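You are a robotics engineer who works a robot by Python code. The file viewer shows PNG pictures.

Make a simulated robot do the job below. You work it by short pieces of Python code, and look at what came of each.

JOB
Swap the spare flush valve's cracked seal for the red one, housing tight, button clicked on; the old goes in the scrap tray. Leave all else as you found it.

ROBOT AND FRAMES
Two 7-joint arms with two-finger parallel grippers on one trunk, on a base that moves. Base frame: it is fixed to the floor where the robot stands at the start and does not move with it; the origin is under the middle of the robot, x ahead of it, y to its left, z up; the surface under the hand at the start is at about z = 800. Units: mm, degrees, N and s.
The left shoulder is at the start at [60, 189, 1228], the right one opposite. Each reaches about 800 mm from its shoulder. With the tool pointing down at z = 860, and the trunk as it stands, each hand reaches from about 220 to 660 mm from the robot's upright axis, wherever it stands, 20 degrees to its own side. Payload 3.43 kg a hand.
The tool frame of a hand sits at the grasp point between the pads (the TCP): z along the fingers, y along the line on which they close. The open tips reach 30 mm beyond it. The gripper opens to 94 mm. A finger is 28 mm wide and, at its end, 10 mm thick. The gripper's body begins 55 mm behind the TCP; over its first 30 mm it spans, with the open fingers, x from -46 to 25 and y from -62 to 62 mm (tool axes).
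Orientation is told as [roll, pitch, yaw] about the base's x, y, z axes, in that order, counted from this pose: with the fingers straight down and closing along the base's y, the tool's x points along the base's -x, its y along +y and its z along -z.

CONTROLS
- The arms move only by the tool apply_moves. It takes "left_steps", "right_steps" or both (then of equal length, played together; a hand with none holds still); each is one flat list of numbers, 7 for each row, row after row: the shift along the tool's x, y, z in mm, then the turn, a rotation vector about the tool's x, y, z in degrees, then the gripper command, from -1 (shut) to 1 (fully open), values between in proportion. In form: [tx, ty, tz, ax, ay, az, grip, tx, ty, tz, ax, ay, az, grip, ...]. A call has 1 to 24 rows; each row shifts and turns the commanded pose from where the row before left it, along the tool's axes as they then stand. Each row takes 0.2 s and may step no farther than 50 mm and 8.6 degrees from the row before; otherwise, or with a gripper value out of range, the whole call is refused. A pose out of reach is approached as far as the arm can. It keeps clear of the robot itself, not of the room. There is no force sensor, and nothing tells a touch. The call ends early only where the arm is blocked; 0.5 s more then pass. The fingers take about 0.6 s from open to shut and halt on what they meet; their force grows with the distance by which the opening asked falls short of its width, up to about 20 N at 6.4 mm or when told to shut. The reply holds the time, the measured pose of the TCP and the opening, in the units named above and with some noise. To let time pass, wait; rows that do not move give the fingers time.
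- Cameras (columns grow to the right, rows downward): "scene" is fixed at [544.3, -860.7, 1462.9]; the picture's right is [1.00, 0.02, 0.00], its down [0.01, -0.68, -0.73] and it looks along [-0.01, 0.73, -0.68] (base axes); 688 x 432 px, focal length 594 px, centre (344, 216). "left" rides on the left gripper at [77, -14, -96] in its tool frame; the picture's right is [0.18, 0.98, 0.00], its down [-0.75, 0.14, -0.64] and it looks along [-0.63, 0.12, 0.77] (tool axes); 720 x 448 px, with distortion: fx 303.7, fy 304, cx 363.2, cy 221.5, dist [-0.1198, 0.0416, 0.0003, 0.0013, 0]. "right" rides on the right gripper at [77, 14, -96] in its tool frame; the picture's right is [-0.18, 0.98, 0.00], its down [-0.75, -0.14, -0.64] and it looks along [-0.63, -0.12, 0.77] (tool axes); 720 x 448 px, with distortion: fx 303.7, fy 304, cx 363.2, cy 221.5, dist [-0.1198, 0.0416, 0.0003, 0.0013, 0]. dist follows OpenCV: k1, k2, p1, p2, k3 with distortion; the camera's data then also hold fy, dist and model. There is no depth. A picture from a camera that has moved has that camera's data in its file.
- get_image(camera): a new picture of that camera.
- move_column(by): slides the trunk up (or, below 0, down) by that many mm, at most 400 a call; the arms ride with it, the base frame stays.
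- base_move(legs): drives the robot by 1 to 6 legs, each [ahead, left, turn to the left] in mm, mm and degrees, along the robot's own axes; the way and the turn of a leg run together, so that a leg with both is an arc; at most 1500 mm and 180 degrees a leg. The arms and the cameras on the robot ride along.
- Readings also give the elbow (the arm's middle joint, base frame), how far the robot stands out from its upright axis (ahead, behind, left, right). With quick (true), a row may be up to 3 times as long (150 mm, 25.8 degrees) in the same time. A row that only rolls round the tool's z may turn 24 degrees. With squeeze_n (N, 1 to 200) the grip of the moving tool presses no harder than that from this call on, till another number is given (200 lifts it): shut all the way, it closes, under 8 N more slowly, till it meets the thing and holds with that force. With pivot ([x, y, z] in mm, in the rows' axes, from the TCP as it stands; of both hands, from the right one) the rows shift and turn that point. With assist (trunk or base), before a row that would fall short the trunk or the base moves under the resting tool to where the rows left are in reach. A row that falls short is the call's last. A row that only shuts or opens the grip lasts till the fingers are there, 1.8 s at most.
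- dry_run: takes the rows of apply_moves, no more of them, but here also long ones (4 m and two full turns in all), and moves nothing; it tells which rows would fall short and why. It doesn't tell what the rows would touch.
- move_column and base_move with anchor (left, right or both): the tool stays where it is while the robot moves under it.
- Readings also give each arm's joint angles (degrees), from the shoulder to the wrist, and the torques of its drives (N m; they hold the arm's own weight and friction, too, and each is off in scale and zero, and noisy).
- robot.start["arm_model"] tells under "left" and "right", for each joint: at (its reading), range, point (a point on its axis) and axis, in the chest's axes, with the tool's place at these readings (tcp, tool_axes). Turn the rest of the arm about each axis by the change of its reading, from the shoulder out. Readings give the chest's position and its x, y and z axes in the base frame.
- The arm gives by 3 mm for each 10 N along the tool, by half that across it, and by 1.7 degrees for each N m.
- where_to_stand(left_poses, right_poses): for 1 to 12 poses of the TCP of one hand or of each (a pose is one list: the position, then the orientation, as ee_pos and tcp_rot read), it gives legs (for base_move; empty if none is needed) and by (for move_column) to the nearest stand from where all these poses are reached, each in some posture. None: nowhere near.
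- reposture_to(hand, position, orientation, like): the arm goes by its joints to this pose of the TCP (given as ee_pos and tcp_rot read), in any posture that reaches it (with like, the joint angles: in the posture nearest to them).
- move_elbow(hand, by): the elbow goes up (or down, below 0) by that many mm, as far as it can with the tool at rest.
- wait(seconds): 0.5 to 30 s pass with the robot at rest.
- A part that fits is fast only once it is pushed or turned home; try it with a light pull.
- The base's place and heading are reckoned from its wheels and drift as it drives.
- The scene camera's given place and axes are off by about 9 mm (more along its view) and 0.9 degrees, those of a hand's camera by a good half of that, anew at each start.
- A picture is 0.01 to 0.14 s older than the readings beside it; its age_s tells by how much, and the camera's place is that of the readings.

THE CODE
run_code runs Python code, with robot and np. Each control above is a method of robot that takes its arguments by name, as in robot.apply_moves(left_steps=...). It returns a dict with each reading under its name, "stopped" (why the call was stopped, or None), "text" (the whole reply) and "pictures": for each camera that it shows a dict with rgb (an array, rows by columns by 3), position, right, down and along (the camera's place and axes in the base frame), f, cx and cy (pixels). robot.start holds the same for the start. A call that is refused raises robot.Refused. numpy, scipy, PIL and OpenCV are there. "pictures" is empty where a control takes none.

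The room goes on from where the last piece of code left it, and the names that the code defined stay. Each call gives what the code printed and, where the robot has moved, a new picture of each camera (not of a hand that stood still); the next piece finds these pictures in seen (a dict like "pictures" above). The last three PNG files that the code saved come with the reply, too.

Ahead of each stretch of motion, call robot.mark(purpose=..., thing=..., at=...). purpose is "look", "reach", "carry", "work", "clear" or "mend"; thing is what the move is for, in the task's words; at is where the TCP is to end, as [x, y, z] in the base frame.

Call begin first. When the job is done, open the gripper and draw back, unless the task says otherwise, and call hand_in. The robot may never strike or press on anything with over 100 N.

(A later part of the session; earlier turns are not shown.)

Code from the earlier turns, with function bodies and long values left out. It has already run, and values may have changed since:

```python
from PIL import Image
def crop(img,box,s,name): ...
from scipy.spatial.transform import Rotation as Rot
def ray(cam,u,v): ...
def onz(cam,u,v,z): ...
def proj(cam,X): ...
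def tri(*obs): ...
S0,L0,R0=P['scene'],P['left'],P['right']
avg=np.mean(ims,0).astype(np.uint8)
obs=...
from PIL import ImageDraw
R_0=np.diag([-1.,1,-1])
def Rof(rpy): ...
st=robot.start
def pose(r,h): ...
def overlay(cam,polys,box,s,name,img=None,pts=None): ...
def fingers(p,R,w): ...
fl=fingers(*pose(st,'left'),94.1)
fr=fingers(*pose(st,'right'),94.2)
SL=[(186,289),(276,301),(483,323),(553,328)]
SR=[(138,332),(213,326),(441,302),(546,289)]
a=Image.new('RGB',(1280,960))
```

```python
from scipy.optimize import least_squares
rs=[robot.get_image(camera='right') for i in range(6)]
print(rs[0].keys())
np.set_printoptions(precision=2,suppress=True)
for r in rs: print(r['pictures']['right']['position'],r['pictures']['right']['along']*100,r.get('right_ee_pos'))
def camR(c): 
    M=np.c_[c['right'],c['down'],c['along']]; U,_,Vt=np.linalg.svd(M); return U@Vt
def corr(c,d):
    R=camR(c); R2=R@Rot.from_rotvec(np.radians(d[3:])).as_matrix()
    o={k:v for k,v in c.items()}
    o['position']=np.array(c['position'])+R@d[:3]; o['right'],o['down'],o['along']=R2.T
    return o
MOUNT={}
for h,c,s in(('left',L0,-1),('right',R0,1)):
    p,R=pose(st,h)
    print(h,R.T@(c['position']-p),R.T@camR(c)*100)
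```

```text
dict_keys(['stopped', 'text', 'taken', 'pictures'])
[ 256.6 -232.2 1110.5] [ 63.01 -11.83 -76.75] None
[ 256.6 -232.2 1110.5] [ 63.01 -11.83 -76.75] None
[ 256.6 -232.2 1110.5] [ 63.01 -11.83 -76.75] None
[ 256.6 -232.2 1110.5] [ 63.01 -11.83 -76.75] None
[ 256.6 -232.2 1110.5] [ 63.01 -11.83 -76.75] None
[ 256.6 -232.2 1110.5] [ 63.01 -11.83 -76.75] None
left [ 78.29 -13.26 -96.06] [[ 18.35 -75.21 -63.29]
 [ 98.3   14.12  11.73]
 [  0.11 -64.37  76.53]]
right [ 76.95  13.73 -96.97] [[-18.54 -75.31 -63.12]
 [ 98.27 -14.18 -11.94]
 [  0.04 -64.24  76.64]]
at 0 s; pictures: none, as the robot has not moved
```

```python
def toolcam(h):
    s=1 if h=='right' else -1
    c=dict(L0); c['position']=np.array([77.4,s*13.6,-96.4])
    c['right']=np.array([-s*.1845,.9828,0]);c['down']=np.array([-.7526,-s*.1413,-.6431]);c['along']=np.array([-.6320,-s*.1186,.7658])
    return c
TC={h:toolcam(h) for h in('left','right')}
pl,Rl=pose(st,'left');pr,Rr=pose(st,'right')
# known world points seen by scene camera
KN=[(pl+Rl@[14,-57,30],130+964/6,30+400/6),(pl+Rl@[-14,-57,30],130+1070/6,30+400/6),(pl+Rl@[-14,47,30],130+1092/6,30+209/6),
    (pr+Rr@[14,-57,30],130+250/6,30+1012/6),(pr+Rr@[-14,-57,30],130+388/6,30+1012/6),(pr+Rr@[14,47,30],130+354/6,30+717/6),(pr+Rr@[-14,47,30],130+477/6,30+717/6)]
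FT={'left':[((1,-1),264.7,130.8),((-1,-1),265.3,181.7),((1,1),465.5,166.3),((-1,1),446.3,211)],
    'right':[((1,-1),249.8,160.8),((-1,-1),271.2,206.7),((1,1),460,122.8),((-1,1),460,178.3)]}
SC={'left':[(186.1,289.25),(277.4,301.5),(483.25,323.1),(553.6,328.6)],'right':[(138.6,332),(213.6,326.5),(442.5,303.75),(547.1,289.6)]}
OBS=[] # (landmark, camname, cam, u, v, sigma)
nm={id(S0):'scene',id(L0):'left',id(R0):'right'}
for k,o in obs.items():
    for c,u,v in o: OBS.append((k,nm[id(c)],c,u,v,0.7))
OBS+=[('tr1','left',L0,330+112/4,412/4,1.5),('tr1','right',R0,380+952/4,30+560/4,1.5)]
OBS+=[('tr2','scene',S0,230+148/6,908/6,1.5),('tr2','right',R0,380+1066/4,30+178/4,1.5)]
CAL={}
def BA(verbose=True):
    global CAL,LM,GEO
    names=sorted({o[0] for o in OBS})
    X0=[tri(*[(o[2],o[3],o[4]) for o in OBS if o[0]==n])[0] for n in names]
    x0=np.r_[np.zeros(18),[13,47,30,25,22,43,-62],np.ravel(X0)]
    def f(x):
        D={'scene':x[:6],'left':x[6:12],'right':x[12:18]}; g=x[18:25]; X=dict(zip(names,x[25:].reshape(-1,3)))
        r=[D['scene']/[6,6,9,.6,.6,.6],D['left']/[3,3,4,.5,.5,.5],D['right']/[3,3,4,.5,.5,.5],(g[:3]-[13.5,47,30])/[1,.5,.7]]
        for n,cn,c,u,v,s in OBS: r.append((proj(corr(c,D[cn]),X[n])[0]-[u,v])/s)
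        cs=corr(S0,D['scene'])
        for p,u,v in KN: r.append((proj(cs,p)[0]-[u,v])/0.8)
        for h in TC:
            c=corr(TC[h],D[h])
            for (a,b),u,v in FT[h]: r.append((proj(c,[a*g[0],b*g[1],g[2]])[0]-[u,v])/0.7)
            for y,(u,v) in zip([-g[5],-g[4],g[4],g[5]],SC[h]): r.append((proj(c,[g[3],y,g[6]])[0]-[u,v])/0.5)
        if all(k in X for k in 'ABCD'):
            r.append(np.array([X[k][2]-X['A'][2] for k in 'BCD'])/0.3)
            r.append((X['A']+X['D']-X['B']-X['C'])[:2]/0.3)
            r.append(np.array([X[k][2]-X['cA'][2] for k in ('cB','cC','cD')])/0.5)
        return np.concatenate(r)
    s=least_squares(f,x0,loss='soft_l1',f_scale=2.)
    x=s.x; CAL={'scene':x[:6],'left':x[6:12],'right':x[12:18]}; GEO=x[18:25]; LM=dict(zip(names,x[25:].reshape(-1,3)))
    if verbose:
        print(CAL,GEO,'rms',np.sqrt(np.mean(s.fun**2)))
        for n in names: print(n,LM[n])
        for n,cn,c,u,v,sg in OBS:
            e=proj(corr(c,CAL[cn]),LM[n])[0]-[u,v]
            if np.linalg.norm(e)>1.5: print('  res',n,cn,e)
    return s
s=BA()
ctr=np.mean([LM[k] for k in 'ABCD'],0); print(ctr, s.fun[-60:])
```

```text
{'scene': array([-3.78,  1.2 , -3.45,  0.75,  0.36,  0.18]), 'left': array([-0.67,  1.18,  1.08, -0.24, -0.07, -0.12]), 'right': array([ 3.83,  2.69,  7.95, -0.26,  0.06,  0.14])} [ 13.73  47.28  30.03  25.04  21.18  38.62 -62.79] rms 0.47487828202335636
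A [420.4  -88.66 808.72]
B [541.54 -66.   808.73]
C [ 443.03 -210.69  808.79]
D [ 564.2  -188.04  808.7 ]
cA [406.77 -79.54 808.39]
cB [552.51 -51.69 808.38]
cC [ 433.97 -224.93  808.24]
cD [ 580.68 -197.59  808.52]
peg [593.46 162.36 829.5 ]
tr1 [472.97  18.79 830.04]
tr2 [369.57   6.79 832.89]
[ 492.29 -138.35  808.73] [-0.11  0.34  0.05 -0.09 -0.03 -0.03  0.19 -0.64  0.08 -0.44 -0.31  0.05
  0.21  0.05 -0.53  0.33 -0.11  0.31 -0.37  0.55 -0.31  1.02 -0.36  1.31
  0.11 -0.17 -0.96 -0.78  0.09 -0.28 -0.06  0.08  0.12 -0.04  0.19  0.07
 -0.3  -0.52  0.26  0.49  0.15  0.11 -0.32 -1.25  0.3  -0.   -0.06 -0.21
 -0.15  0.06  0.16  0.3   0.03  0.23 -0.05  0.1  -0.04 -0.01 -0.31  0.26]
at 0 s; pictures: none, as the robot has not moved
```

```python
def C(c,n): return corr(c,CAL[n])
def circ(c,r,z,n=72):
    t=np.linspace(0,2*np.pi,n+1); return np.c_[c[0]+r*np.cos(t),c[1]+r*np.sin(t),np.full(n+1,z)]
def hz(cam,u,v,c,r):
    # height at which ray meets the near side of cylinder r about c
    o,d=ray(cam,u,v); q=o[:2]-np.array(c[:2]); a=d[:2]@d[:2]; b=2*q@d[:2]; cc=q@q-r*r
    D=b*b-4*a*cc
    t=(-b-np.sqrt(max(D,0)))/(2*a); return o[2]+t*d[2]
def off(cam,u,v,c):
    o,d=ray(cam,u,v); n=np.array([d[1],-d[0]]);n/=np.linalg.norm(n); return (o[:2]-np.array(c[:2]))@n
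Sc=C(S0,'scene');Lc=C(L0,'left');Rc=C(R0,'right')
f=lambda x,y:(260+x/7,90+y/7)
for n,a,b in[('button',(276,200),(513,200)),('ring',(277,320),(519,310)),('neck',(295,410),(515,410)),('body',(241,470),(567,450)),('body',(260,690),(566,690)),('foot',(240,830),(597,820))]:
    print(n,off(Sc,*f(*a),ctr),off(Sc,*f(*b),ctr))
for n,p,r in[('top',(392,163),0),('btn bot',(400,320),22),('ring top',(400,345),23),('ring bot',(400,398),23),('neck bot',(405,484),21),('body top',(405,545),32),('body bot',(415,782),32),('foot top',(420,945),39),('foot bot',(425,1003),39),('seal',(430,852),25)]:
    print(n,hz(Sc,*f(*p),ctr,r))
f=lambda x,y:(x/3,y/3)
for n,a,b in[('body',(270,245),(530,490)),('ring',(60,396),(320,625))]:
    print(n,off(Lc,*f(*a),ctr),off(Lc,*f(*b),ctr))
```

```text
button -24.021921040544626 24.51123644585809
ring -25.236588031295287 25.49261290647712
neck -22.523726077050366 24.400491202921437
body -34.82115429852348 35.50066357776922
body -33.86339538363166 35.17390263385701
foot -40.60290511094458 42.315800819879854
top 1005.5168438556576
btn bot 982.1185575336413
ring top 976.6764181845224
ring bot 963.4875709731193
neck bot 939.9643632369102
body top 932.2705542846542
body bot 866.6464396373913
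foot top 824.0627892942455
foot bot 805.8707736695021
seal 839.452653606988
body 35.38142111300482 -35.3343729958025
ring 25.90079203840386 -24.33114836620432
at 0 s; pictures: none, as the robot has not moved
```

```python
AX=np.array([492.6,-138.3])
prof=[(21,1005.5),(24,1002),(24,984),(25,979),(25,966),(23,966),(23,942),(33,936),(35,933),(35,869),(41,826),(41,809)]
polys=[circ(AX,r,z) for r,z in prof]
overlay(Sc,polys,(270,95,370,245),8,'a.png',img=avg)
overlay(Lc,polys,(0,20,260,280),4.5,'b.png')
```

```text
at 0 s; pictures: a.png, b.png
```

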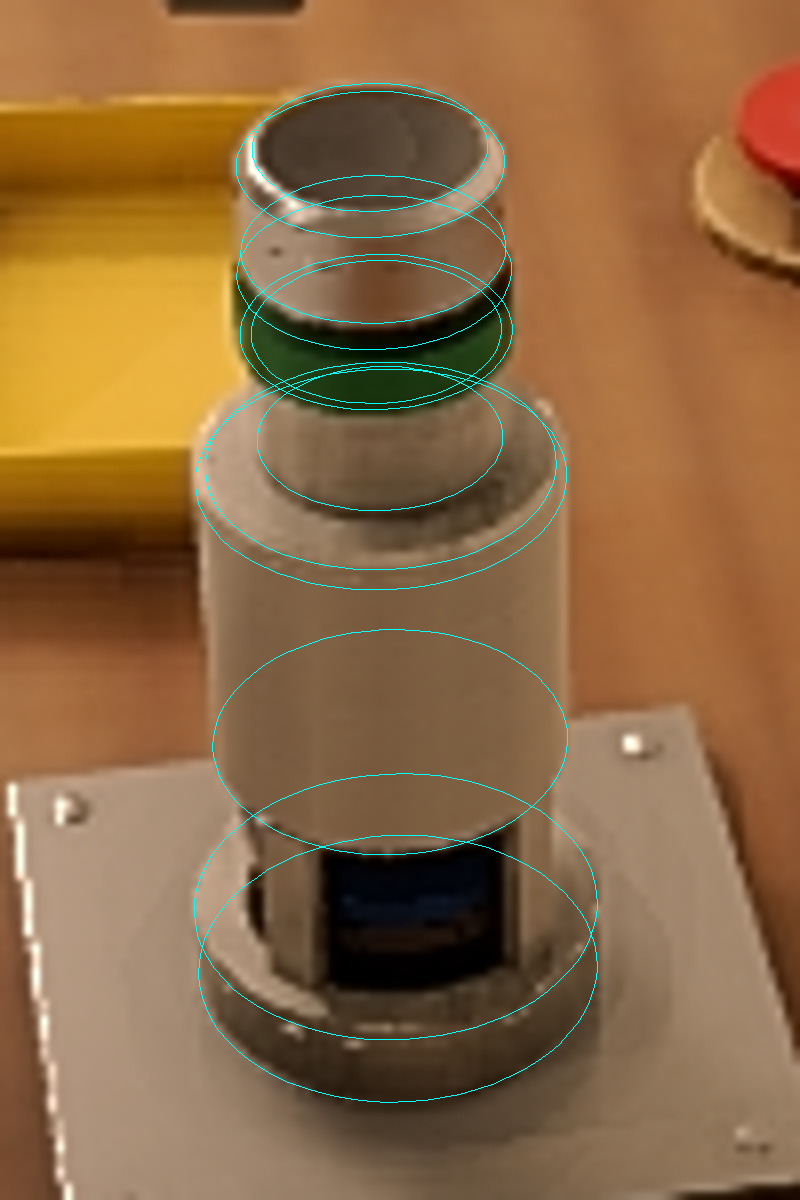

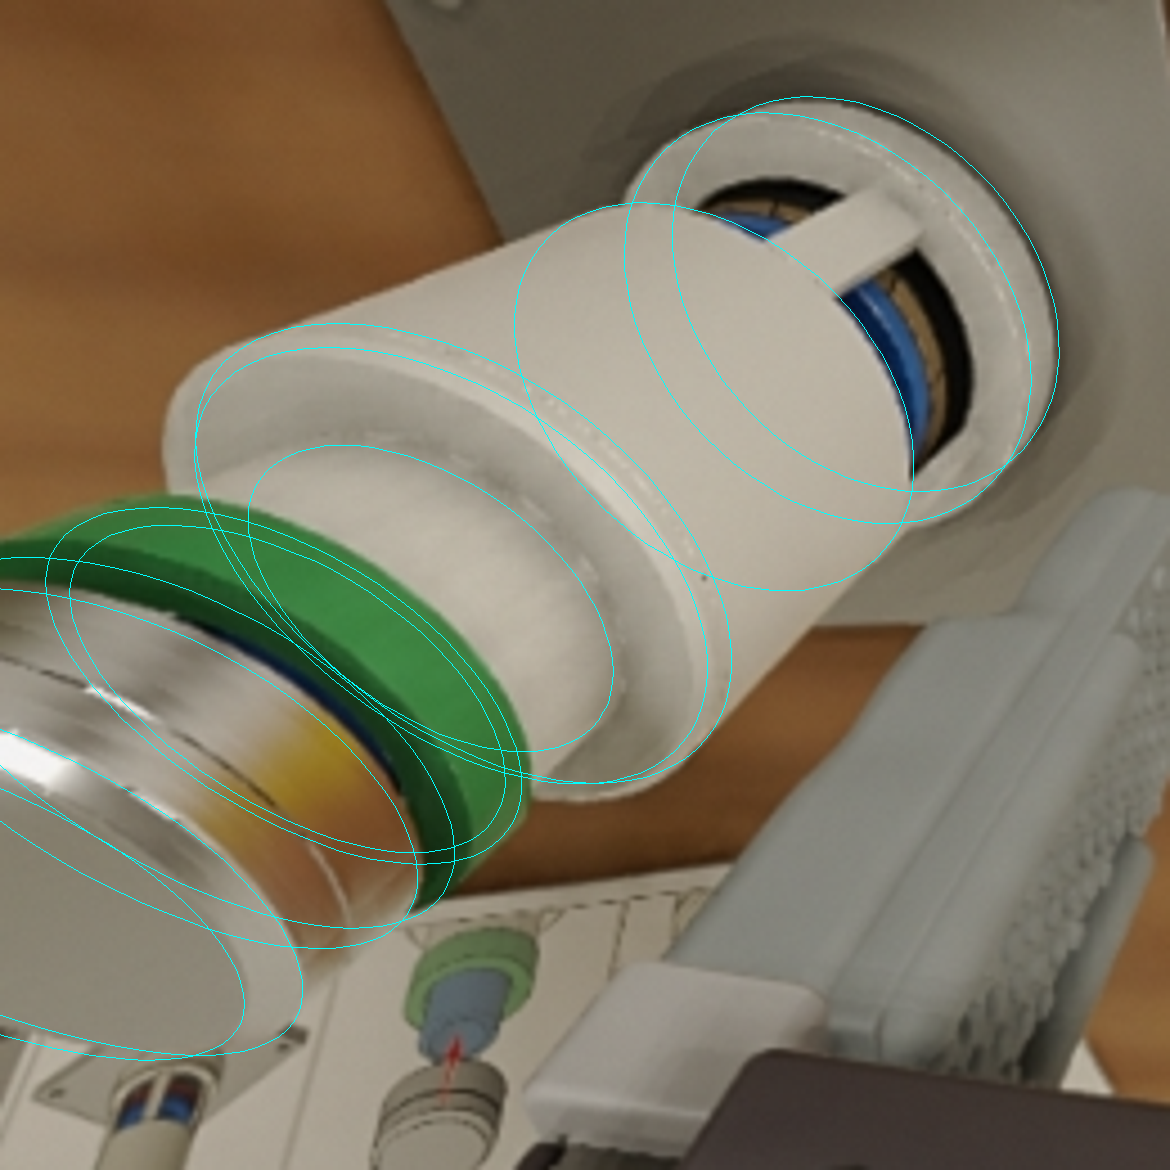

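```python
def campose(c,h):
    R=camR(c)@camR(TC[h]).T
    return np.array(c['position'])-R@TC[h]['position'],R
CMD={}
for h,c in(('left',L0),('right',R0)):
    p,R=campose(c,h); p2,R2=pose(st,h); print(h,p,p2,Rot.from_matrix(R@R_0).as_euler('xyz',degrees=True))
    CMD[h]=dict(p=(p+p2)/2,R=Rof([0,0.1,0.1]),yaw=0.1,w=94.)
def g_of(w): return float(np.clip(w/47.-1,-1,1))
def plan(h,wps,v=40.,acc=14.,rad=25.,vend=None,n=None,wy=8.0):
    """wps: list of (x,y,z,yaw,width[,vmax]); returns samples"""
    c=CMD[h]; W=[np.r_[c['p'],c['yaw'],c['w']]]+[np.array(w[:5],float) for w in wps]
    V=[w[5] if len(w)>5 else v for w in wps]
    pts=[W[0]];vs=[V[0]]
    def seg(a,b,vv):
        m=max(2,int(max(np.linalg.norm((b-a)[:3]),abs(b[3]-a[3]))*2))
        for t in np.linspace(0,1,m+1)[1:]: pts.append(a+(b-a)*t);vs.append(vv)
    cur=W[0]
    for i in range(1,len(W)):
        if i<len(W)-1:
            l1=np.linalg.norm((W[i]-W[i-1])[:3]);l2=np.linalg.norm((W[i+1]-W[i])[:3])
            r=min(rad,l1*.5,l2*.5)
            a=W[i]+(W[i-1]-W[i])*r/max(l1,1e-6);b=W[i]+(W[i+1]-W[i])*r/max(l2,1e-6)
            seg(cur,a,V[i-1])
            for t in np.linspace(0,1,60)[1:]: pts.append((1-t)**2*a+2*t*(1-t)*W[i]+t*t*b);vs.append(V[i-1] if t<.5 else V[i])
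            cur=b
        else: seg(cur,W[i],V[i-1])
    pts=np.array(pts);vs=np.array(vs,float)
    d=np.diff(pts,axis=0); ds=np.maximum(np.maximum(np.linalg.norm(d[:,:3],axis=1),np.abs(d[:,3])*v/wy),1e-6)
    vs[0]=min(vs[0],acc*.4);vs[-1]=min(vs[-1],vend or acc*.3)
    for i in range(1,len(vs)): vs[i]=min(vs[i],np.sqrt(vs[i-1]**2+2*acc*ds[i-1]))
    for i in range(len(vs)-2,-1,-1): vs[i]=min(vs[i],np.sqrt(vs[i+1]**2+2*acc*ds[i]))
    T=np.r_[0,np.cumsum(ds/((vs[1:]+vs[:-1])/2))]
    N=max(int(np.ceil(T[-1])),n or 1)
    ts=np.linspace(0,T[-1],N+1)[1:]
    return np.array([np.interp(ts,T,pts[:,k]) for k in range(5)]).T
def torows(h,S):
    p,R=CMD[h]['p'],CMD[h]['R'];rows=[]
    for s in S:
        R2=Rof([0,0,s[3]])
        rows.append(list(R.T@(s[:3]-p))+list(Rot.from_matrix(R.T@R2).as_rotvec(degrees=True))+[g_of(s[4])])
        p,R=s[:3],R2
    return [float(x) for r in rows for x in r]
LOG=[]
def rep(r,hs=('left','right')):
    for h in hs:
        s=f"{h}: cmd {CMD[h]['p']} yaw {CMD[h]['yaw']:.1f} | meas {r[h+'_ee_pos']} rot {r[h+'_tcp_rot']} w {r[h+'_grip_width']}"
        if h in r.get('pictures',{}): s+=f" | cam-tcp {campose(r['pictures'][h],h)[0]}"
        print(s); print('    q',r[h+'_joint angles'],'tau',r[h+'_joint torques'])
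    print('  t',r['time_s'],'stopped',r['stopped'],'chest',r['chest position'],'base',r['robot x, y, heading'])
def play(left=None,right=None,quiet=False,**kw):
    D={k:np.array(v,float) for k,v in(('left',left),('right',right)) if v is not None}
    N=max(len(v) for v in D.values())
    for k in D: D[k]=np.vstack([D[k]]+[D[k][-1:]]*(N-len(D[k])))
    for i in range(0,N,24):
        a={k+'_steps':torows(k,v[i:i+24]) for k,v in D.items()}
        r=robot.apply_moves(**a,**kw); LOG.append(r)
        for k,v in D.items():
            s=v[i:i+24][-1]; CMD[k]=dict(p=s[:3].copy(),R=Rof([0,0,s[3]]),yaw=s[3],w=s[4])
        if r['stopped']: print('STOPPED',r['text']); break
    if not quiet: rep(r,list(D))
    return r
def dry(h,S):
    S=np.array(S); S=S[np.unique(np.linspace(0,len(S)-1,min(24,len(S))).round().astype(int))]
    print(robot.dry_run(**{h+'_steps':torows(h,S)})['text'])
Sr=plan('right',[(400,-200,1062,0,85),(AX[0],AX[1],1062,0,76)],rad=50)
Sl=plan('left',[(465,115,1002,0,94)],v=25)
print(Sr);dry('right',Sr);dry('left',Sl)
robot.mark(purpose='reach',thing='button',at=[AX[0],AX[1],1016])
r=play(left=Sl,right=Sr); print(r['text'])
```

```text
left [ 459.42   21.17 1001.93] [ 460.2   21.  1002.2] [-0.05  0.04  0.04]
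right [ 333.75 -245.76 1013.9 ] [ 333.4 -245.8 1013.4] [-0.02  0.15  0.05]
[[ 341.26 -240.48 1019.24    0.09   92.96]
 [ 357.14 -229.54 1030.8     0.06   90.81]
 [ 381.28 -212.94 1047.07    0.03   87.61]
 [ 409.82 -193.57 1058.4     0.01   84.23]
 [ 439.85 -173.45 1062.      0.     81.13]
 [ 466.96 -155.39 1062.      0.     78.49]
 [ 484.6  -143.63 1062.      0.     76.78]
 [ 492.6  -138.3  1062.      0.     76.  ]]
every row is in reach
every row is in reach
left: cmd [ 465.  115. 1002.] yaw 0.0 | meas [463.3, 117.0, 1003.0] rot [0.0, 0.1, 0.1] w 94.1
    q [-10.2, 33.7, 21.1, 93.8, -0.1, 31.3, 10.2] tau [-0.7, -12.01, -8.14, -2.95, -0.05, -0.04, -0.03]
right: cmd [ 492.6 -138.3 1062. ] yaw 0.0 | meas [490.2, -137.7, 1064.5] rot [-0.2, -0.3, -0.3] w 76.0
    q [-6.8, 33.4, 11.5, 93.4, -0.2, 41.4, 7.1] tau [-0.08, -12.81, -9.17, -5.02, 0.02, 0.15, 0.0]
  t 3.0 stopped None chest [3.7, 1.1, 1227.6] base [1.6, 0.6, 0.2]
time_s: 3.0
left_ee_pos: [463.3, 117.0, 1003.0]
left_tcp_rot: [0.0, 0.1, 0.1]
left_grip_width: 94.1
left_joint angles: [-10.2, 33.7, 21.1, 93.8, -0.1, 31.3, 10.2]
left_joint torques: [-0.7, -12.01, -8.14, -2.95, -0.05, -0.04, -0.03]
left_elbow: [293.5, 147.9, 1420.2]
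right_ee_pos: [490.2, -137.7, 1064.5]
right_tcp_rot: [-0.2, -0.3, -0.3]
right_grip_width: 76.0
right_joint angles: [-6.8, 33.4, 11.5, 93.4, -0.2, 41.4, 7.1]
right_joint torques: [-0.08, -12.81, -9.17, -5.02, 0.02, 0.15, 0.0]
right_elbow: [281.4, -164.5, 1449.4]
left joints allow a turn about the tool's z of: [180.0, -160.0]
right joints allow a turn about the tool's z of: [160.0, -180.0]
trunk travel left (down, up): [-800.0, 190.0]
robot x, y, heading: [1.6, 0.6, 0.2]
stands out: [536.0, 230.0, 265.0, 262.0]
chest position: [3.7, 1.1, 1227.6]
chest axes: [[1.0, 0.0, -0.0021], [0.0, 1.0, 0.0], [0.0021, 0.0, 1.0]]
at 3 s; pictures: scene, right, left
```

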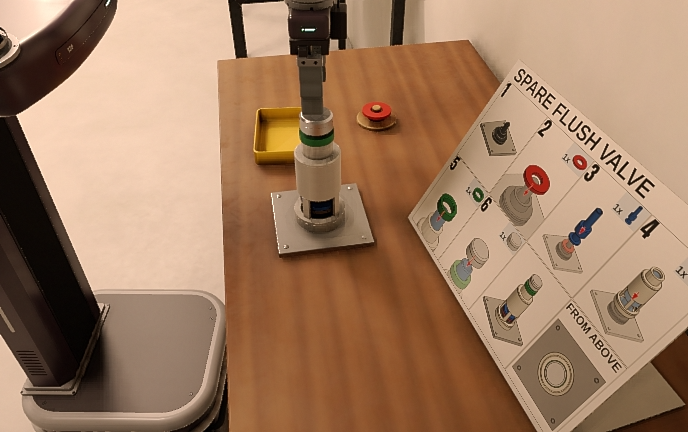

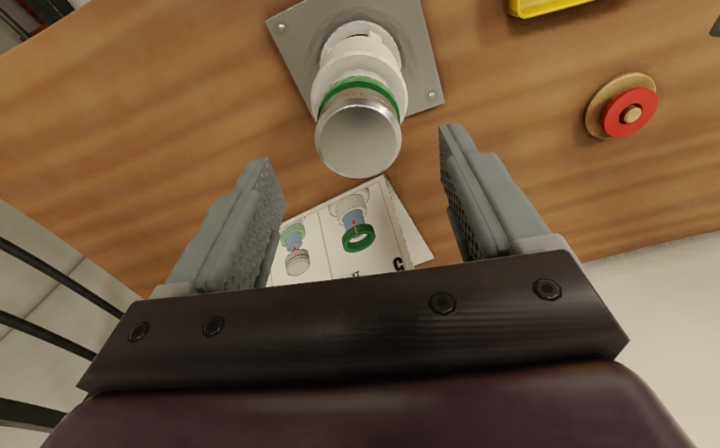

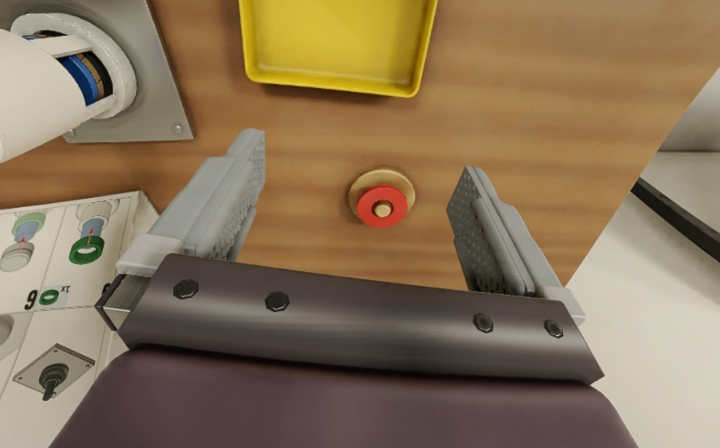

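```python
print(r['pictures'].keys())
S1,L1,R1=seen['scene'],seen['left'],seen['right']
def tp(c,h):
    p,R=campose(c,h); return p,Rot.from_matrix(R@R_0).as_euler('xyz',degrees=True)
for h in('left','right'): print(h,*tp(seen[h],h),seen[h]['age_s'])
for i in range(3): print(*tp(robot.get_image(camera='right')['pictures']['right'],'right'))
prof=[(21,1005.5),(24.3,1002),(24.3,984),(25.5,978.5),(25.5,965.5),(23.5,940),(35.5,938),(35.5,869),(41.5,827),(41.5,809)]
polys=[circ(AX,r_,z) for r_,z in prof]
pts=np.array(list(LM.values()))
overlay(C(R1,'right'),polys,(250,0,470,200),5,'a.png',pts=pts)
overlay(C(R1,'right'),[],(490,0,680,160),5,'b.png',pts=pts)
overlay(C(L1,'left'),polys,(0,0,440,250),3,'c.png',pts=pts)
```

```text
dict_keys([])
left [ 464.49  115.81 1003.84] [ 0.01  0.12 -0.01] 0.025
right [ 491.43 -137.74 1063.13] [-0.09 -0.23 -0.22] 0.024
[ 491.43 -137.74 1063.13] [-0.09 -0.23 -0.22]
[ 491.43 -137.74 1063.13] [-0.09 -0.23 -0.22]
[ 491.43 -137.74 1063.13] [-0.09 -0.23 -0.22]
at 3 s; pictures: a.png, b.png, c.png
```

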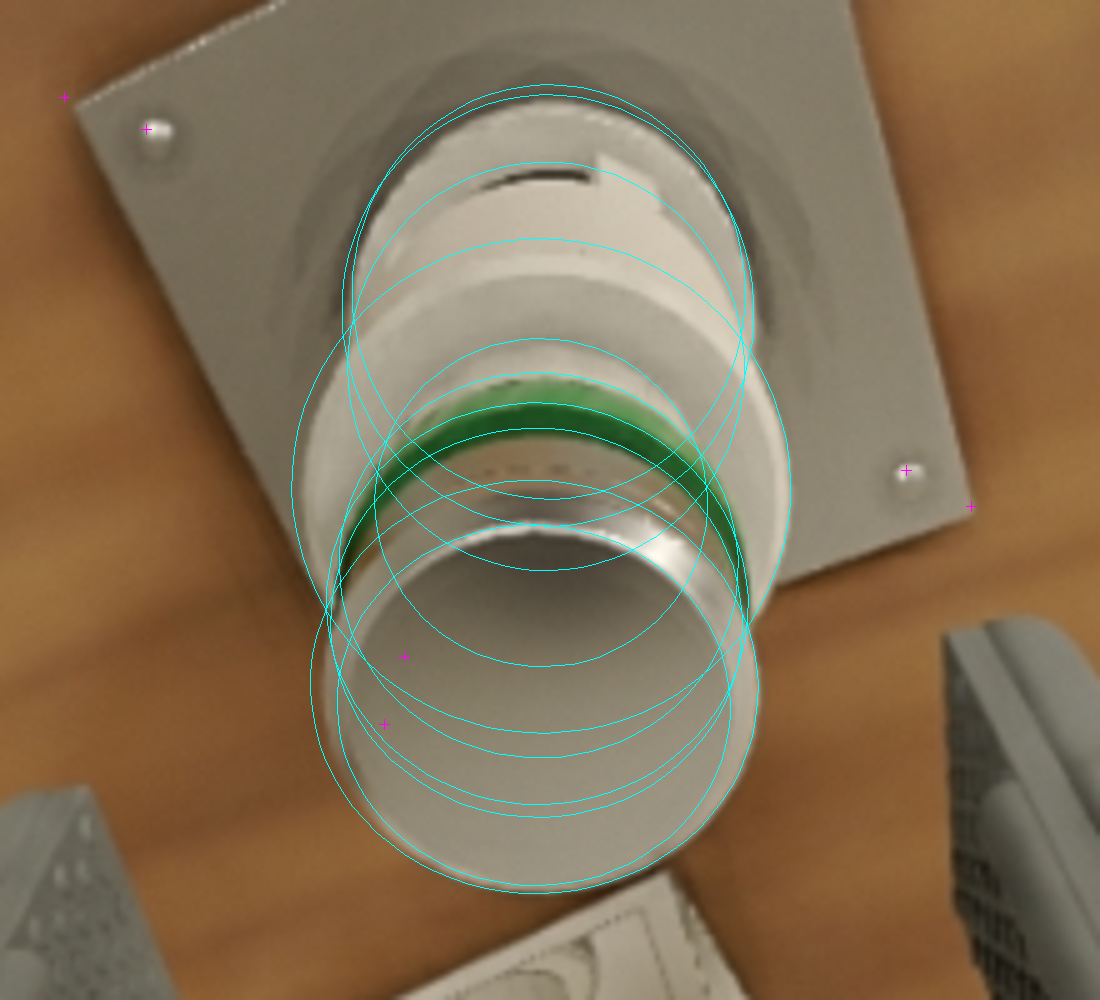

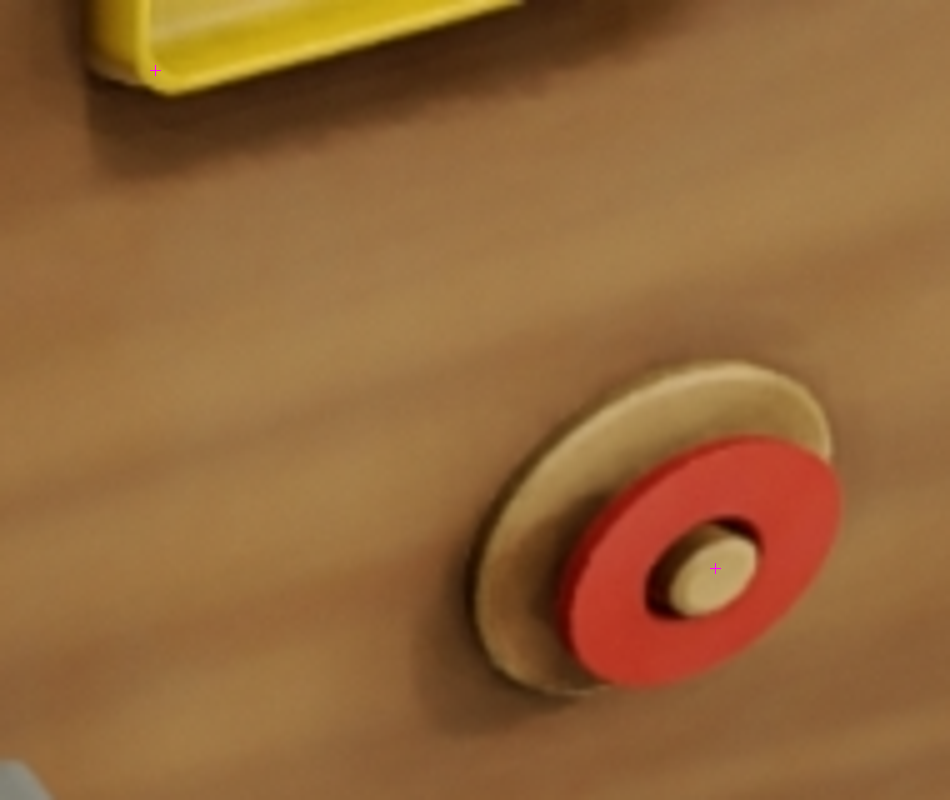

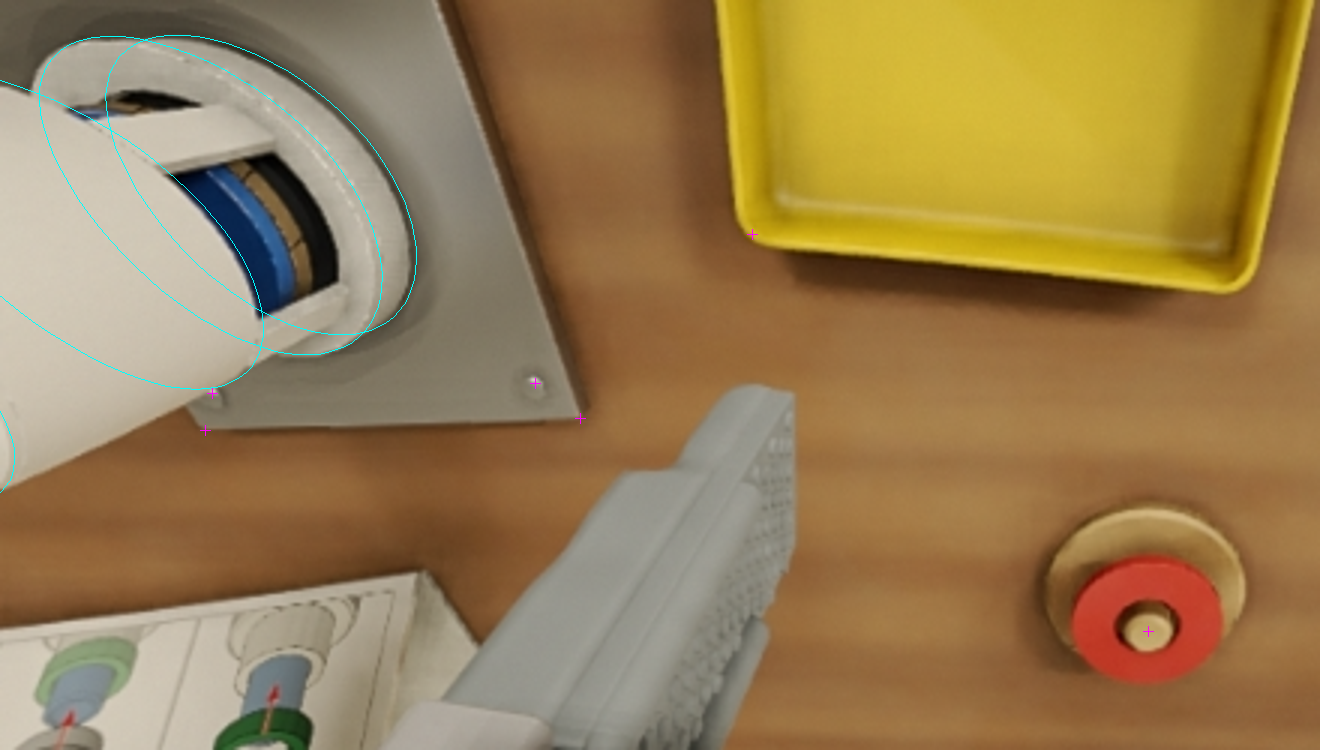

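```python
OBS+=[('C','right',R1,250+158/5,133/5,.7),('B','right',R1,250+910/5,475/5,.7),('cC','right',R1,250+75/5,107/5,.6),('cB','right',R1,250+973/5,517/5,.6),('peg','right',R1,490+714/5,573/5,.5),
      ('B','left',L1,535/3,384/3,.7),('cB','left',L1,581/3,417/3,.6),('cD','left',L1,205/3,429/3,.7),('peg','left',L1,1149/3,633/3,.5)]
s=BA()
ctr=np.mean([LM[k] for k in 'ABCD'],0);print(ctr,np.mean([LM['c'+k] for k in 'ABCD'],0))
def fitcirc(cam,uv,z):
    X=np.array([onz(cam,u,v,z)[:2] for u,v in uv]); A=np.c_[2*X,np.ones(len(X))]; c=np.linalg.lstsq(A,(X**2).sum(1),rcond=None)[0]
    r_=np.sqrt(c[2]+c[:2]@c[:2]); return c[:2],r_,np.std(np.linalg.norm(X-c[:2],axis=1))
Rc=C(R1,'right')
f=lambda x,y:(250+x/5,y/5)
print(fitcirc(Rc,[f(323,690),f(760,690),f(540,895),f(400,848),f(690,845)],1002))
print(fitcirc(Rc,[f(302,480),f(792,490),f(545,255),f(370,322),f(720,322)],938))
print(fitcirc(Rc,[f(352,300),f(755,310),f(550,100),f(410,160),f(700,165)],826))
```

```text
{'scene': array([-3.71, -0.37, -6.17,  0.61,  0.39,  0.17]), 'left': array([-1.16,  1.57,  0.54, -0.19,  0.16, -0.16]), 'right': array([ 4.16,  3.2 ,  7.43, -0.11, -0.06,  0.11])} [ 13.76  47.43  29.85  24.44  21.47  39.13 -63.  ] rms 0.5560777667568008
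A [420.49 -88.53 807.74]
B [542.16 -65.78 807.77]
C [ 443.24 -210.51  807.8 ]
D [ 564.92 -187.82  807.68]
cA [406.9  -78.96 806.89]
cB [553.64 -51.51 806.95]
cC [ 434.8  -224.72  806.63]
cD [ 581.32 -197.72  807.06]
peg [595.2 164.1 827.3]
tr1 [473.16  19.32 828.89]
tr2 [369.67   8.01 831.3 ]
[ 492.7  -138.16  807.75] [ 494.17 -138.23  806.88]
(array([ 493.42, -137.7 ]), np.float64(23.910558048200507), np.float64(0.09467501993945864))
(array([ 493.54, -137.92]), np.float64(35.16189104847116), np.float64(0.2294716088234145))
(array([ 492.1 , -137.54]), np.float64(40.83342631305123), np.float64(0.1242702969471591))
at 3 s; pictures: none, as the robot has not moved
```

```python
AX=np.array([493.2,-137.9])
def look(h='right'):
    c=robot.get_image(camera=h)['pictures'][h]; p,e=tp(c,h); print('   true',h,p,e); return c
S=plan('right',[(493.7,-138.1,1015.5,0,64)],v=20,acc=8)
S=np.vstack([S,np.r_[S[-1,:4],0]])
r=play(right=S); c=look()
sc=robot.get_image(camera='scene')['pictures']['scene']
crop(sc['rgb'],(280,70,360,170),9,'a.png')
```

```text
right: cmd [ 493.7 -138.1 1015.5] yaw 0.0 | meas [492.5, -136.7, 1017.1] rot [-0.1, 0.1, -0.2] w 46.5
    q [-6.8, 38.3, 14.0, 91.8, -0.2, 35.8, 7.1] tau [-0.13, -13.95, -9.2, -4.43, 0.06, 0.08, 0.0]
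  t 5.2 stopped None chest [3.8, 1.1, 1227.6] base [1.6, 0.6, 0.2]
   true right [ 492.94 -137.79 1016.57] [-0.11 -0.1  -0.16]
at 5 s; pictures: scene, right, a.png
```

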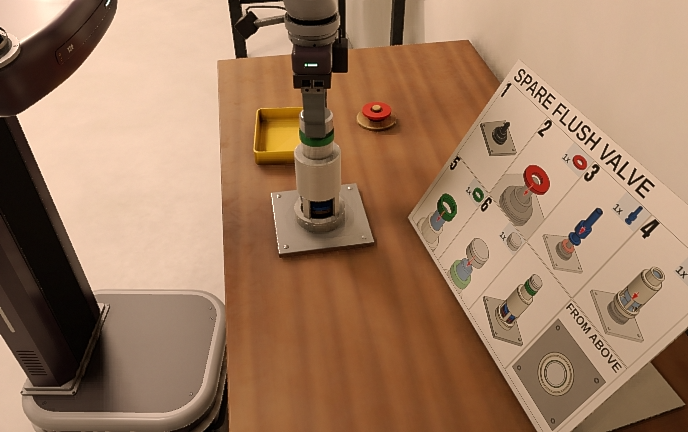

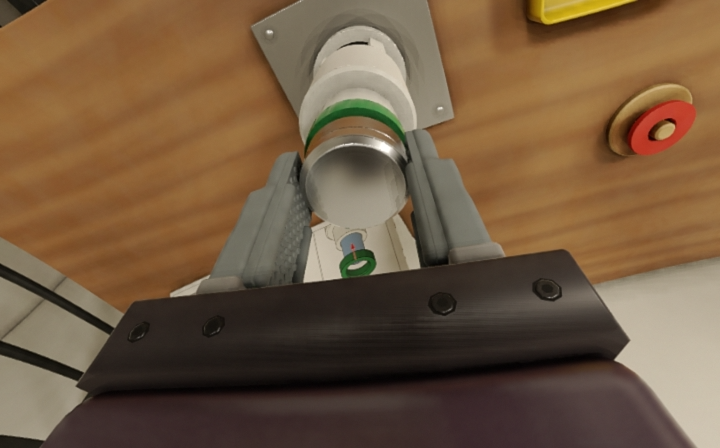

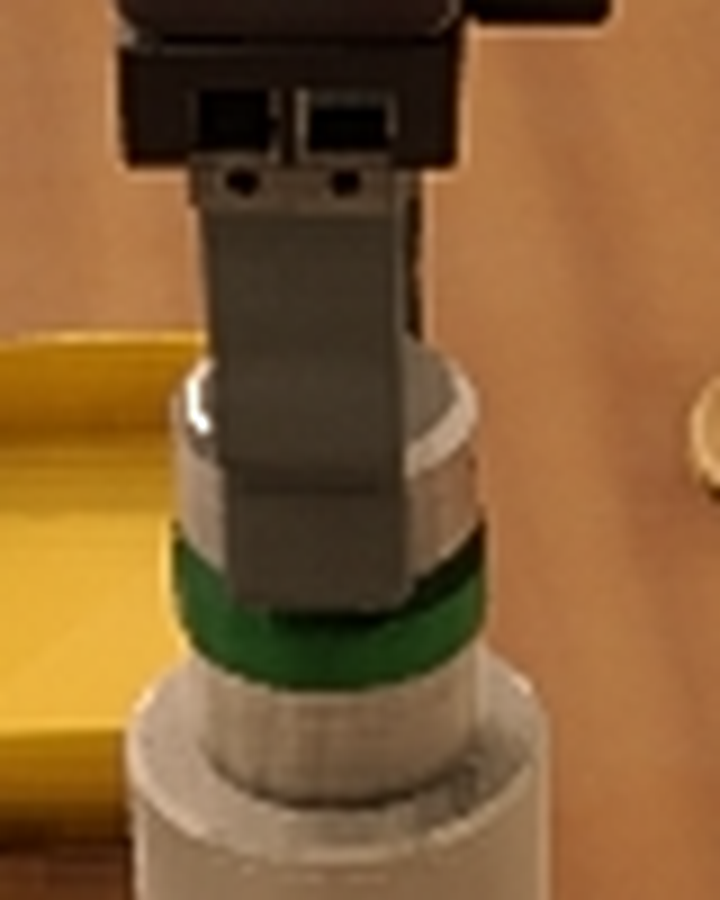

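```python
R2=seen['right']
robot.mark(purpose='work',thing='button',at=[493.7,-138.1,1052])
r=play(right=plan('right',[(493.7,-138.1,1052,0,0)],v=6,acc=4)); c=look()
def sshot(box,s,name='a.png',n=3,polys=[]):
    ims=[robot.get_image(camera='scene')['pictures']['scene']['rgb'].astype(float) for i in range(n)]
    im=np.mean(ims,0).astype(np.uint8)
    overlay(C(S0,'scene'),polys,box,s,name,img=im); return im
_=sshot((270,60,370,250),6)
```

```text
right: cmd [ 493.7 -138.1 1052. ] yaw 0.0 | meas [492.2, -137.3, 1053.8] rot [-0.1, 0.1, -0.2] w 0.0
    q [-6.8, 34.5, 12.2, 92.4, -0.1, 40.8, 7.1] tau [-0.08, -13.46, -9.27, -4.52, 0.03, 0.14, 0.0]
  t 7.0 stopped None chest [3.8, 1.1, 1227.6] base [1.6, 0.6, 0.2]
   true right [ 493.98 -137.21 1052.97] [-0.07  0.11 -0.15]
at 7 s; pictures: scene, right, a.png
```

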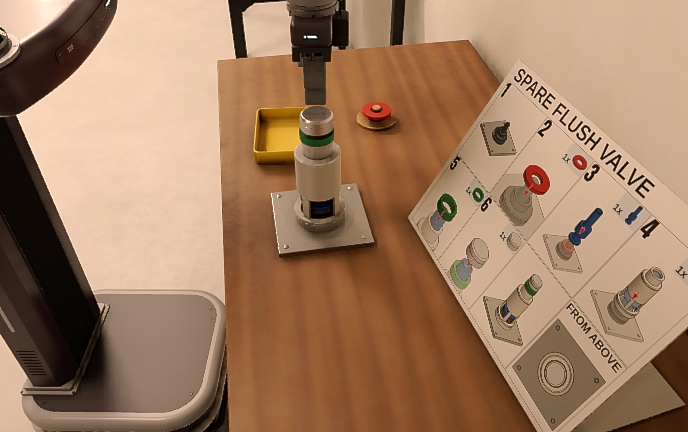

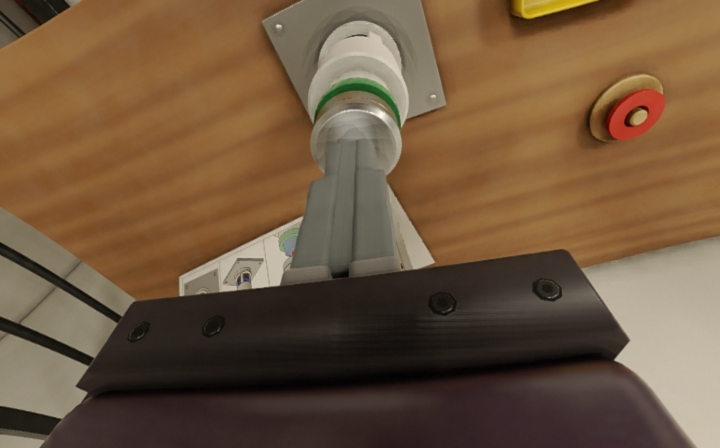

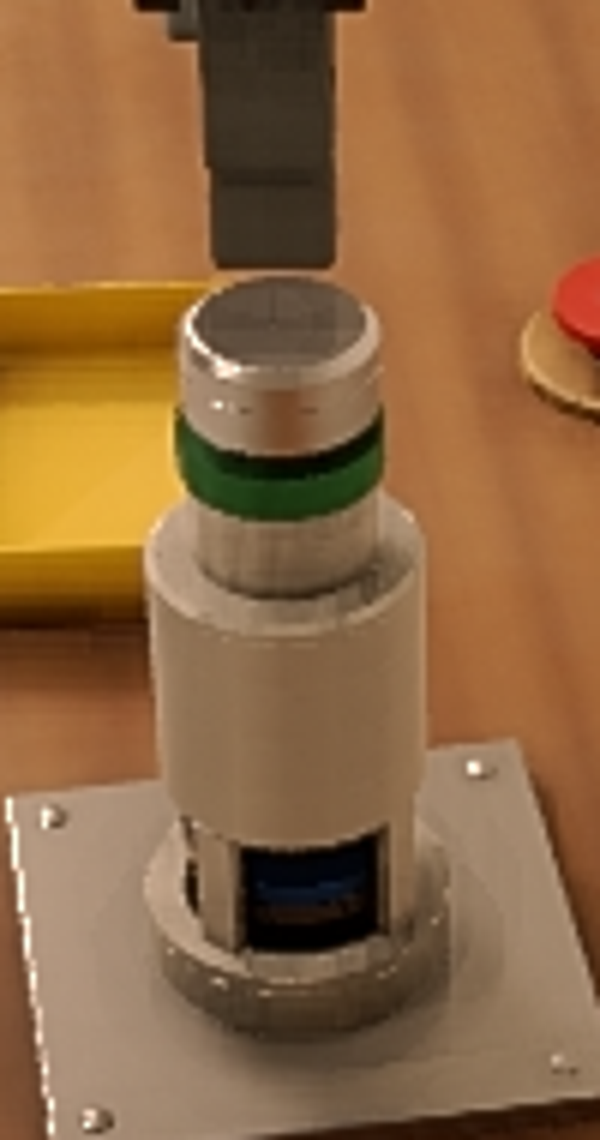

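```python
R3=seen['right']
im2=np.mean([robot.get_image(camera='scene')['pictures']['scene']['rgb'].astype(float) for i in range(8)],0).astype(np.uint8)
box=(290,100,345,165)
a=Image.new('RGB',(1320,780))
a.paste(overlay(C(S0,'scene'),[],box,12,None,img=avg),(0,0));a.paste(overlay(C(S0,'scene'),[],box,12,None,img=im2),(660,0));a.save('a.png')
Ln=robot.get_image(camera='left')['pictures']['left']
a=Image.new('RGB',(1400,800));box=(10,10,150,170)
a.paste(overlay(L1,[],box,5,None),(0,0));a.paste(overlay(Ln,[],box,5,None),(700,0));a.save('b.png')
prof=[(21,1004.8),(23.9,1002),(23.9,983),(25,977.5),(25,965),(23.3,939),(35.2,938),(35.2,868),(41,826)]
overlay(C(R3,'right'),[circ(AX,r_,z) for r_,z in prof],(250,0,470,200),5,'c.png')
print(tp(Ln,'left'))
```

```text
(array([ 464.8 ,  115.72, 1003.46]), array([ 0.02,  0.18, -0.01]))
at 7 s; pictures: a.png, b.png, c.png
```

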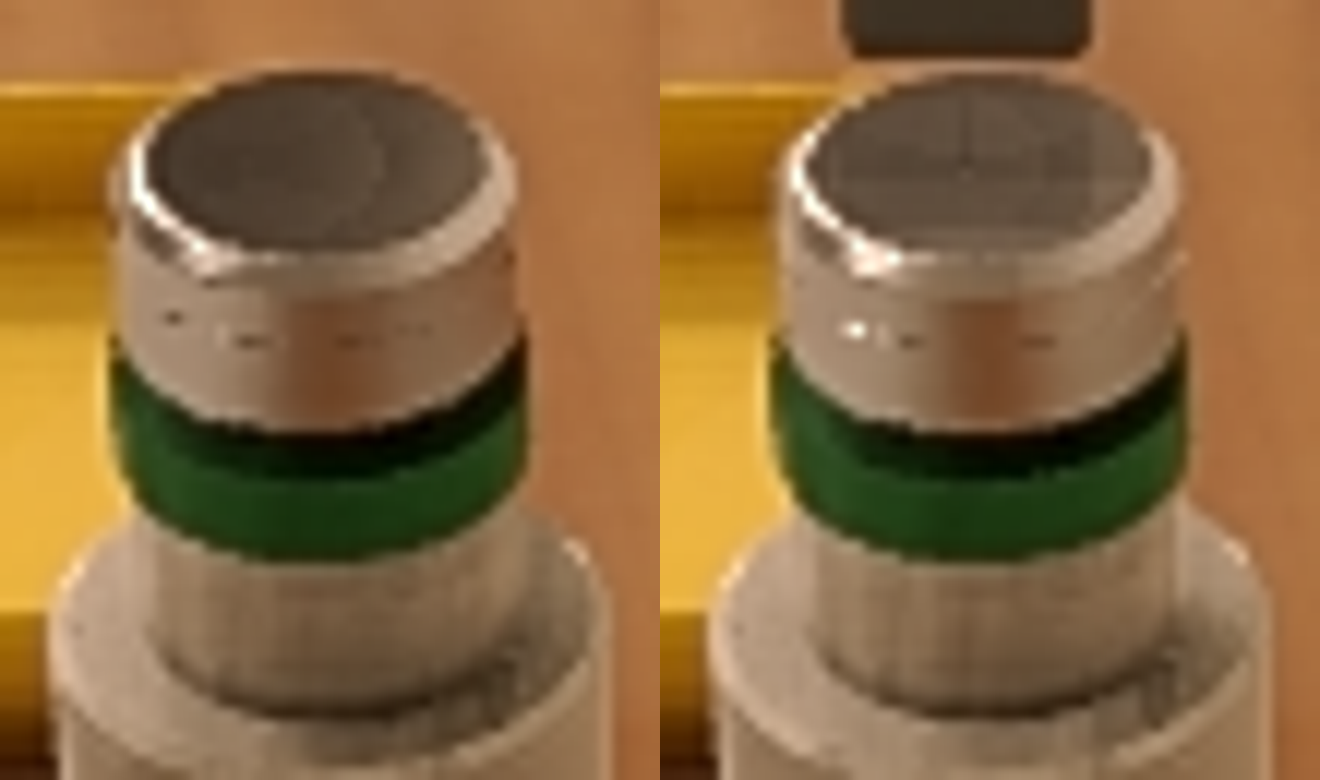

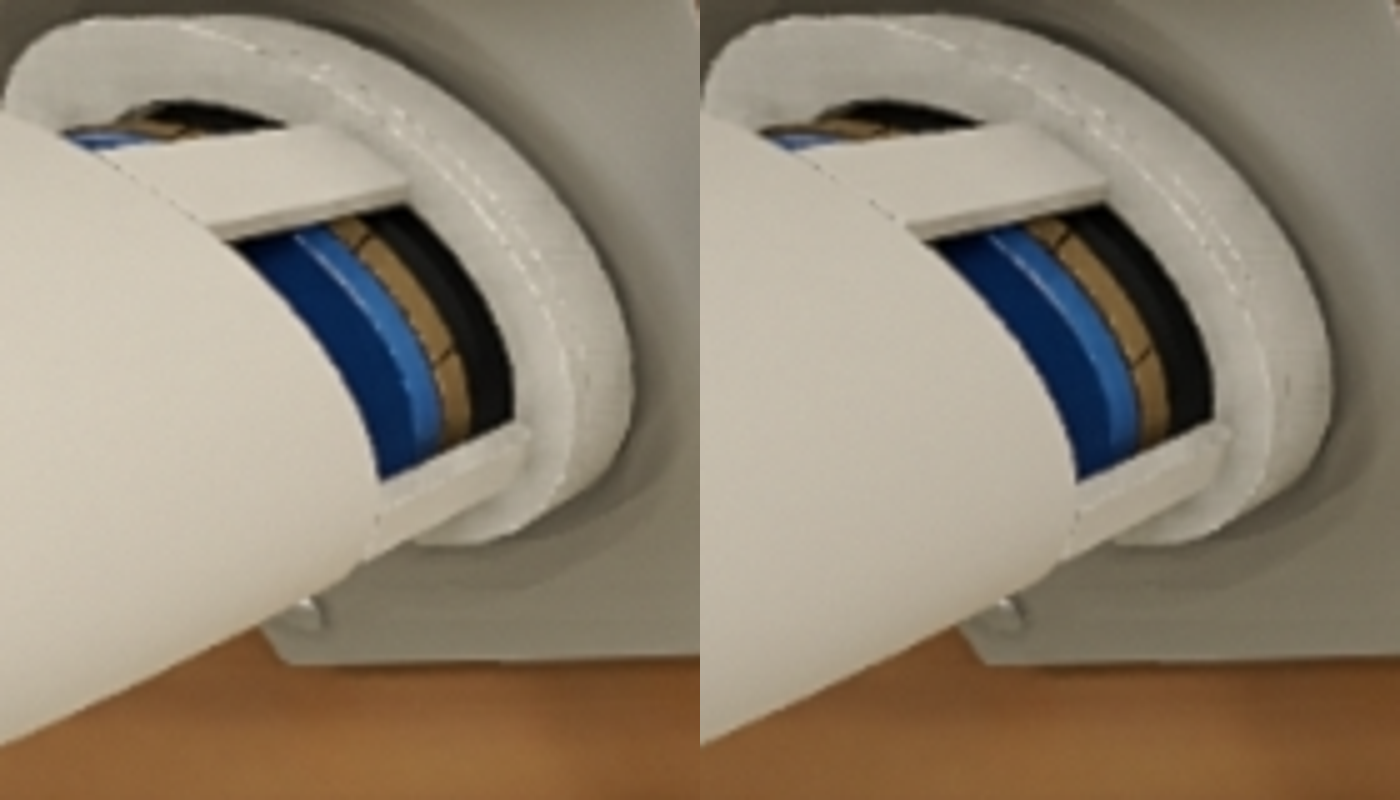

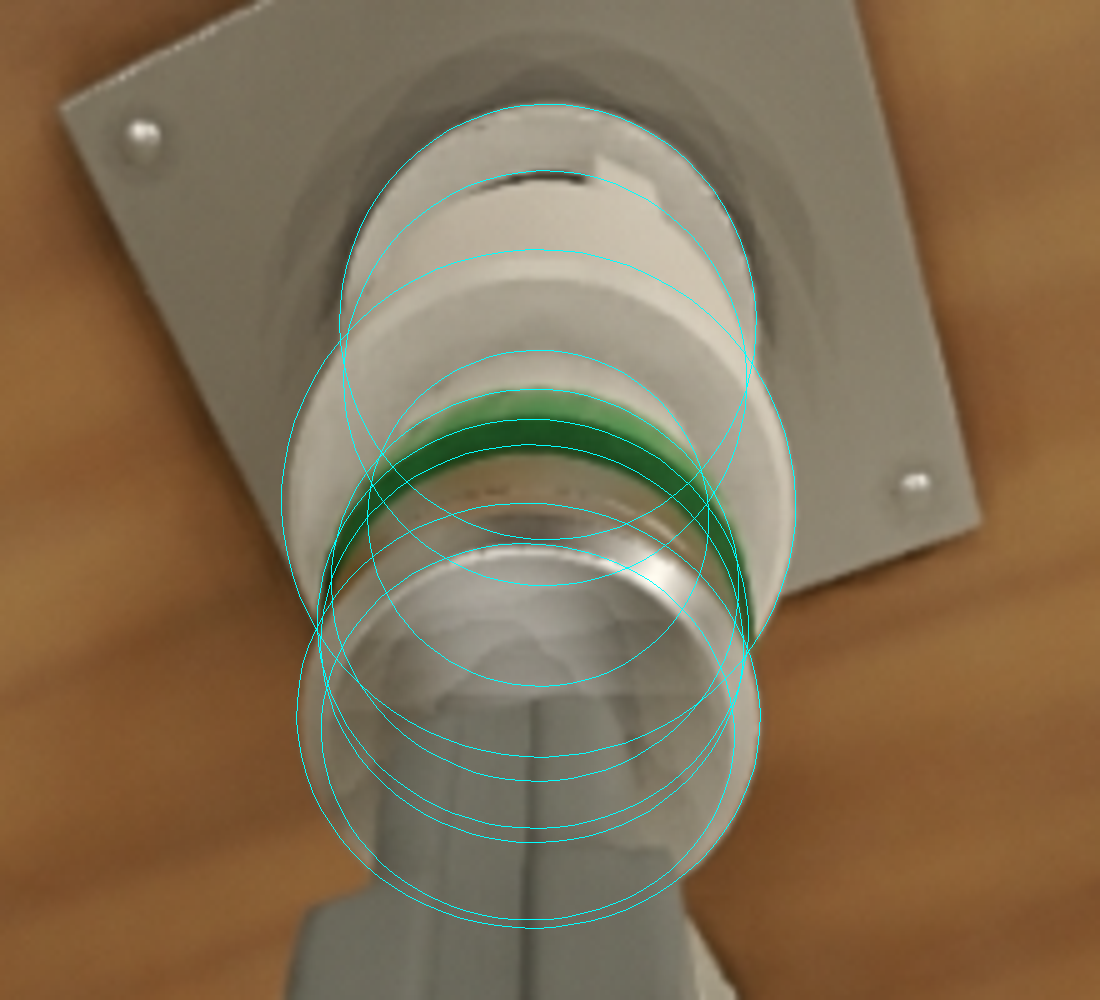

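```python
N=23
t=np.arange(1,N+1)/N
def ease(t,a=.15):
    t=np.clip(t,0,1); v=1/(1-a)
    return np.where(t<a,v*t*t/(2*a),np.where(t>1-a,1-v*(1-t)**2/(2*a),v*(t-a/2)))
yaw=-155*ease(t*N/22,.12)
z=1052+(952.6-1052)*ease(t,.35)
S=np.c_[np.full(N,493.5),np.full(N,-138.3),z,yaw,np.minimum(88,np.arange(1,N+1)*30.)]
print(S,np.abs(np.diff(yaw)).max()); dry('right',S)
robot.mark(purpose='reach',thing='housing',at=[493.5,-138.3,952.6])
r=play(right=S); c=look()
_=sshot((260,60,380,250),6)
```

```text
[[ 493.5  -138.3  1051.59   -1.52   30.  ]
 [ 493.5  -138.3  1050.35   -6.07   60.  ]
 [ 493.5  -138.3  1048.28  -13.45   88.  ]
 [ 493.5  -138.3  1045.39  -21.46   88.  ]
 [ 493.5  -138.3  1041.68  -29.46   88.  ]
 [ 493.5  -138.3  1037.13  -37.47   88.  ]
 [ 493.5  -138.3  1031.76  -45.48   88.  ]
 [ 493.5  -138.3  1025.57  -53.48   88.  ]
 [ 493.5  -138.3  1018.92  -61.49   88.  ]
 [ 493.5  -138.3  1012.27  -69.49   88.  ]
 [ 493.5  -138.3  1005.62  -77.5    88.  ]
 [ 493.5  -138.3   998.98  -85.51   88.  ]
 [ 493.5  -138.3   992.33  -93.51   88.  ]
 [ 493.5  -138.3   985.68 -101.52   88.  ]
 [ 493.5  -138.3   979.03 -109.52   88.  ]
 [ 493.5  -138.3   972.84 -117.53   88.  ]
 [ 493.5  -138.3   967.47 -125.54   88.  ]
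 [ 493.5  -138.3   962.92 -133.54   88.  ]
 [ 493.5  -138.3   959.21 -141.55   88.  ]
 [ 493.5  -138.3   956.32 -148.93   88.  ]
 [ 493.5  -138.3   954.25 -153.48   88.  ]
 [ 493.5  -138.3   953.01 -155.     88.  ]
 [ 493.5  -138.3   952.6  -155.     88.  ]] 8.006198347107471
every row is in reach
right: cmd [ 493.5 -138.3  952.6] yaw -155.0 | meas [492.2, -137.4, 955.9] rot [0.0, -0.1, -155.2] w 88.3
    q [-6.7, 45.1, 18.5, 86.8, -0.2, 29.7, 162.2] tau [-0.11, -14.43, -8.91, -4.08, 0.02, -0.02, -0.05]
  t 11.9 stopped None chest [3.9, 1.1, 1227.6] base [1.6, 0.6, 0.2]
   true right [ 492.23 -139.95  954.21] [  -0.07   -0.21 -155.29]
at 12 s; pictures: scene, right, a.png
```

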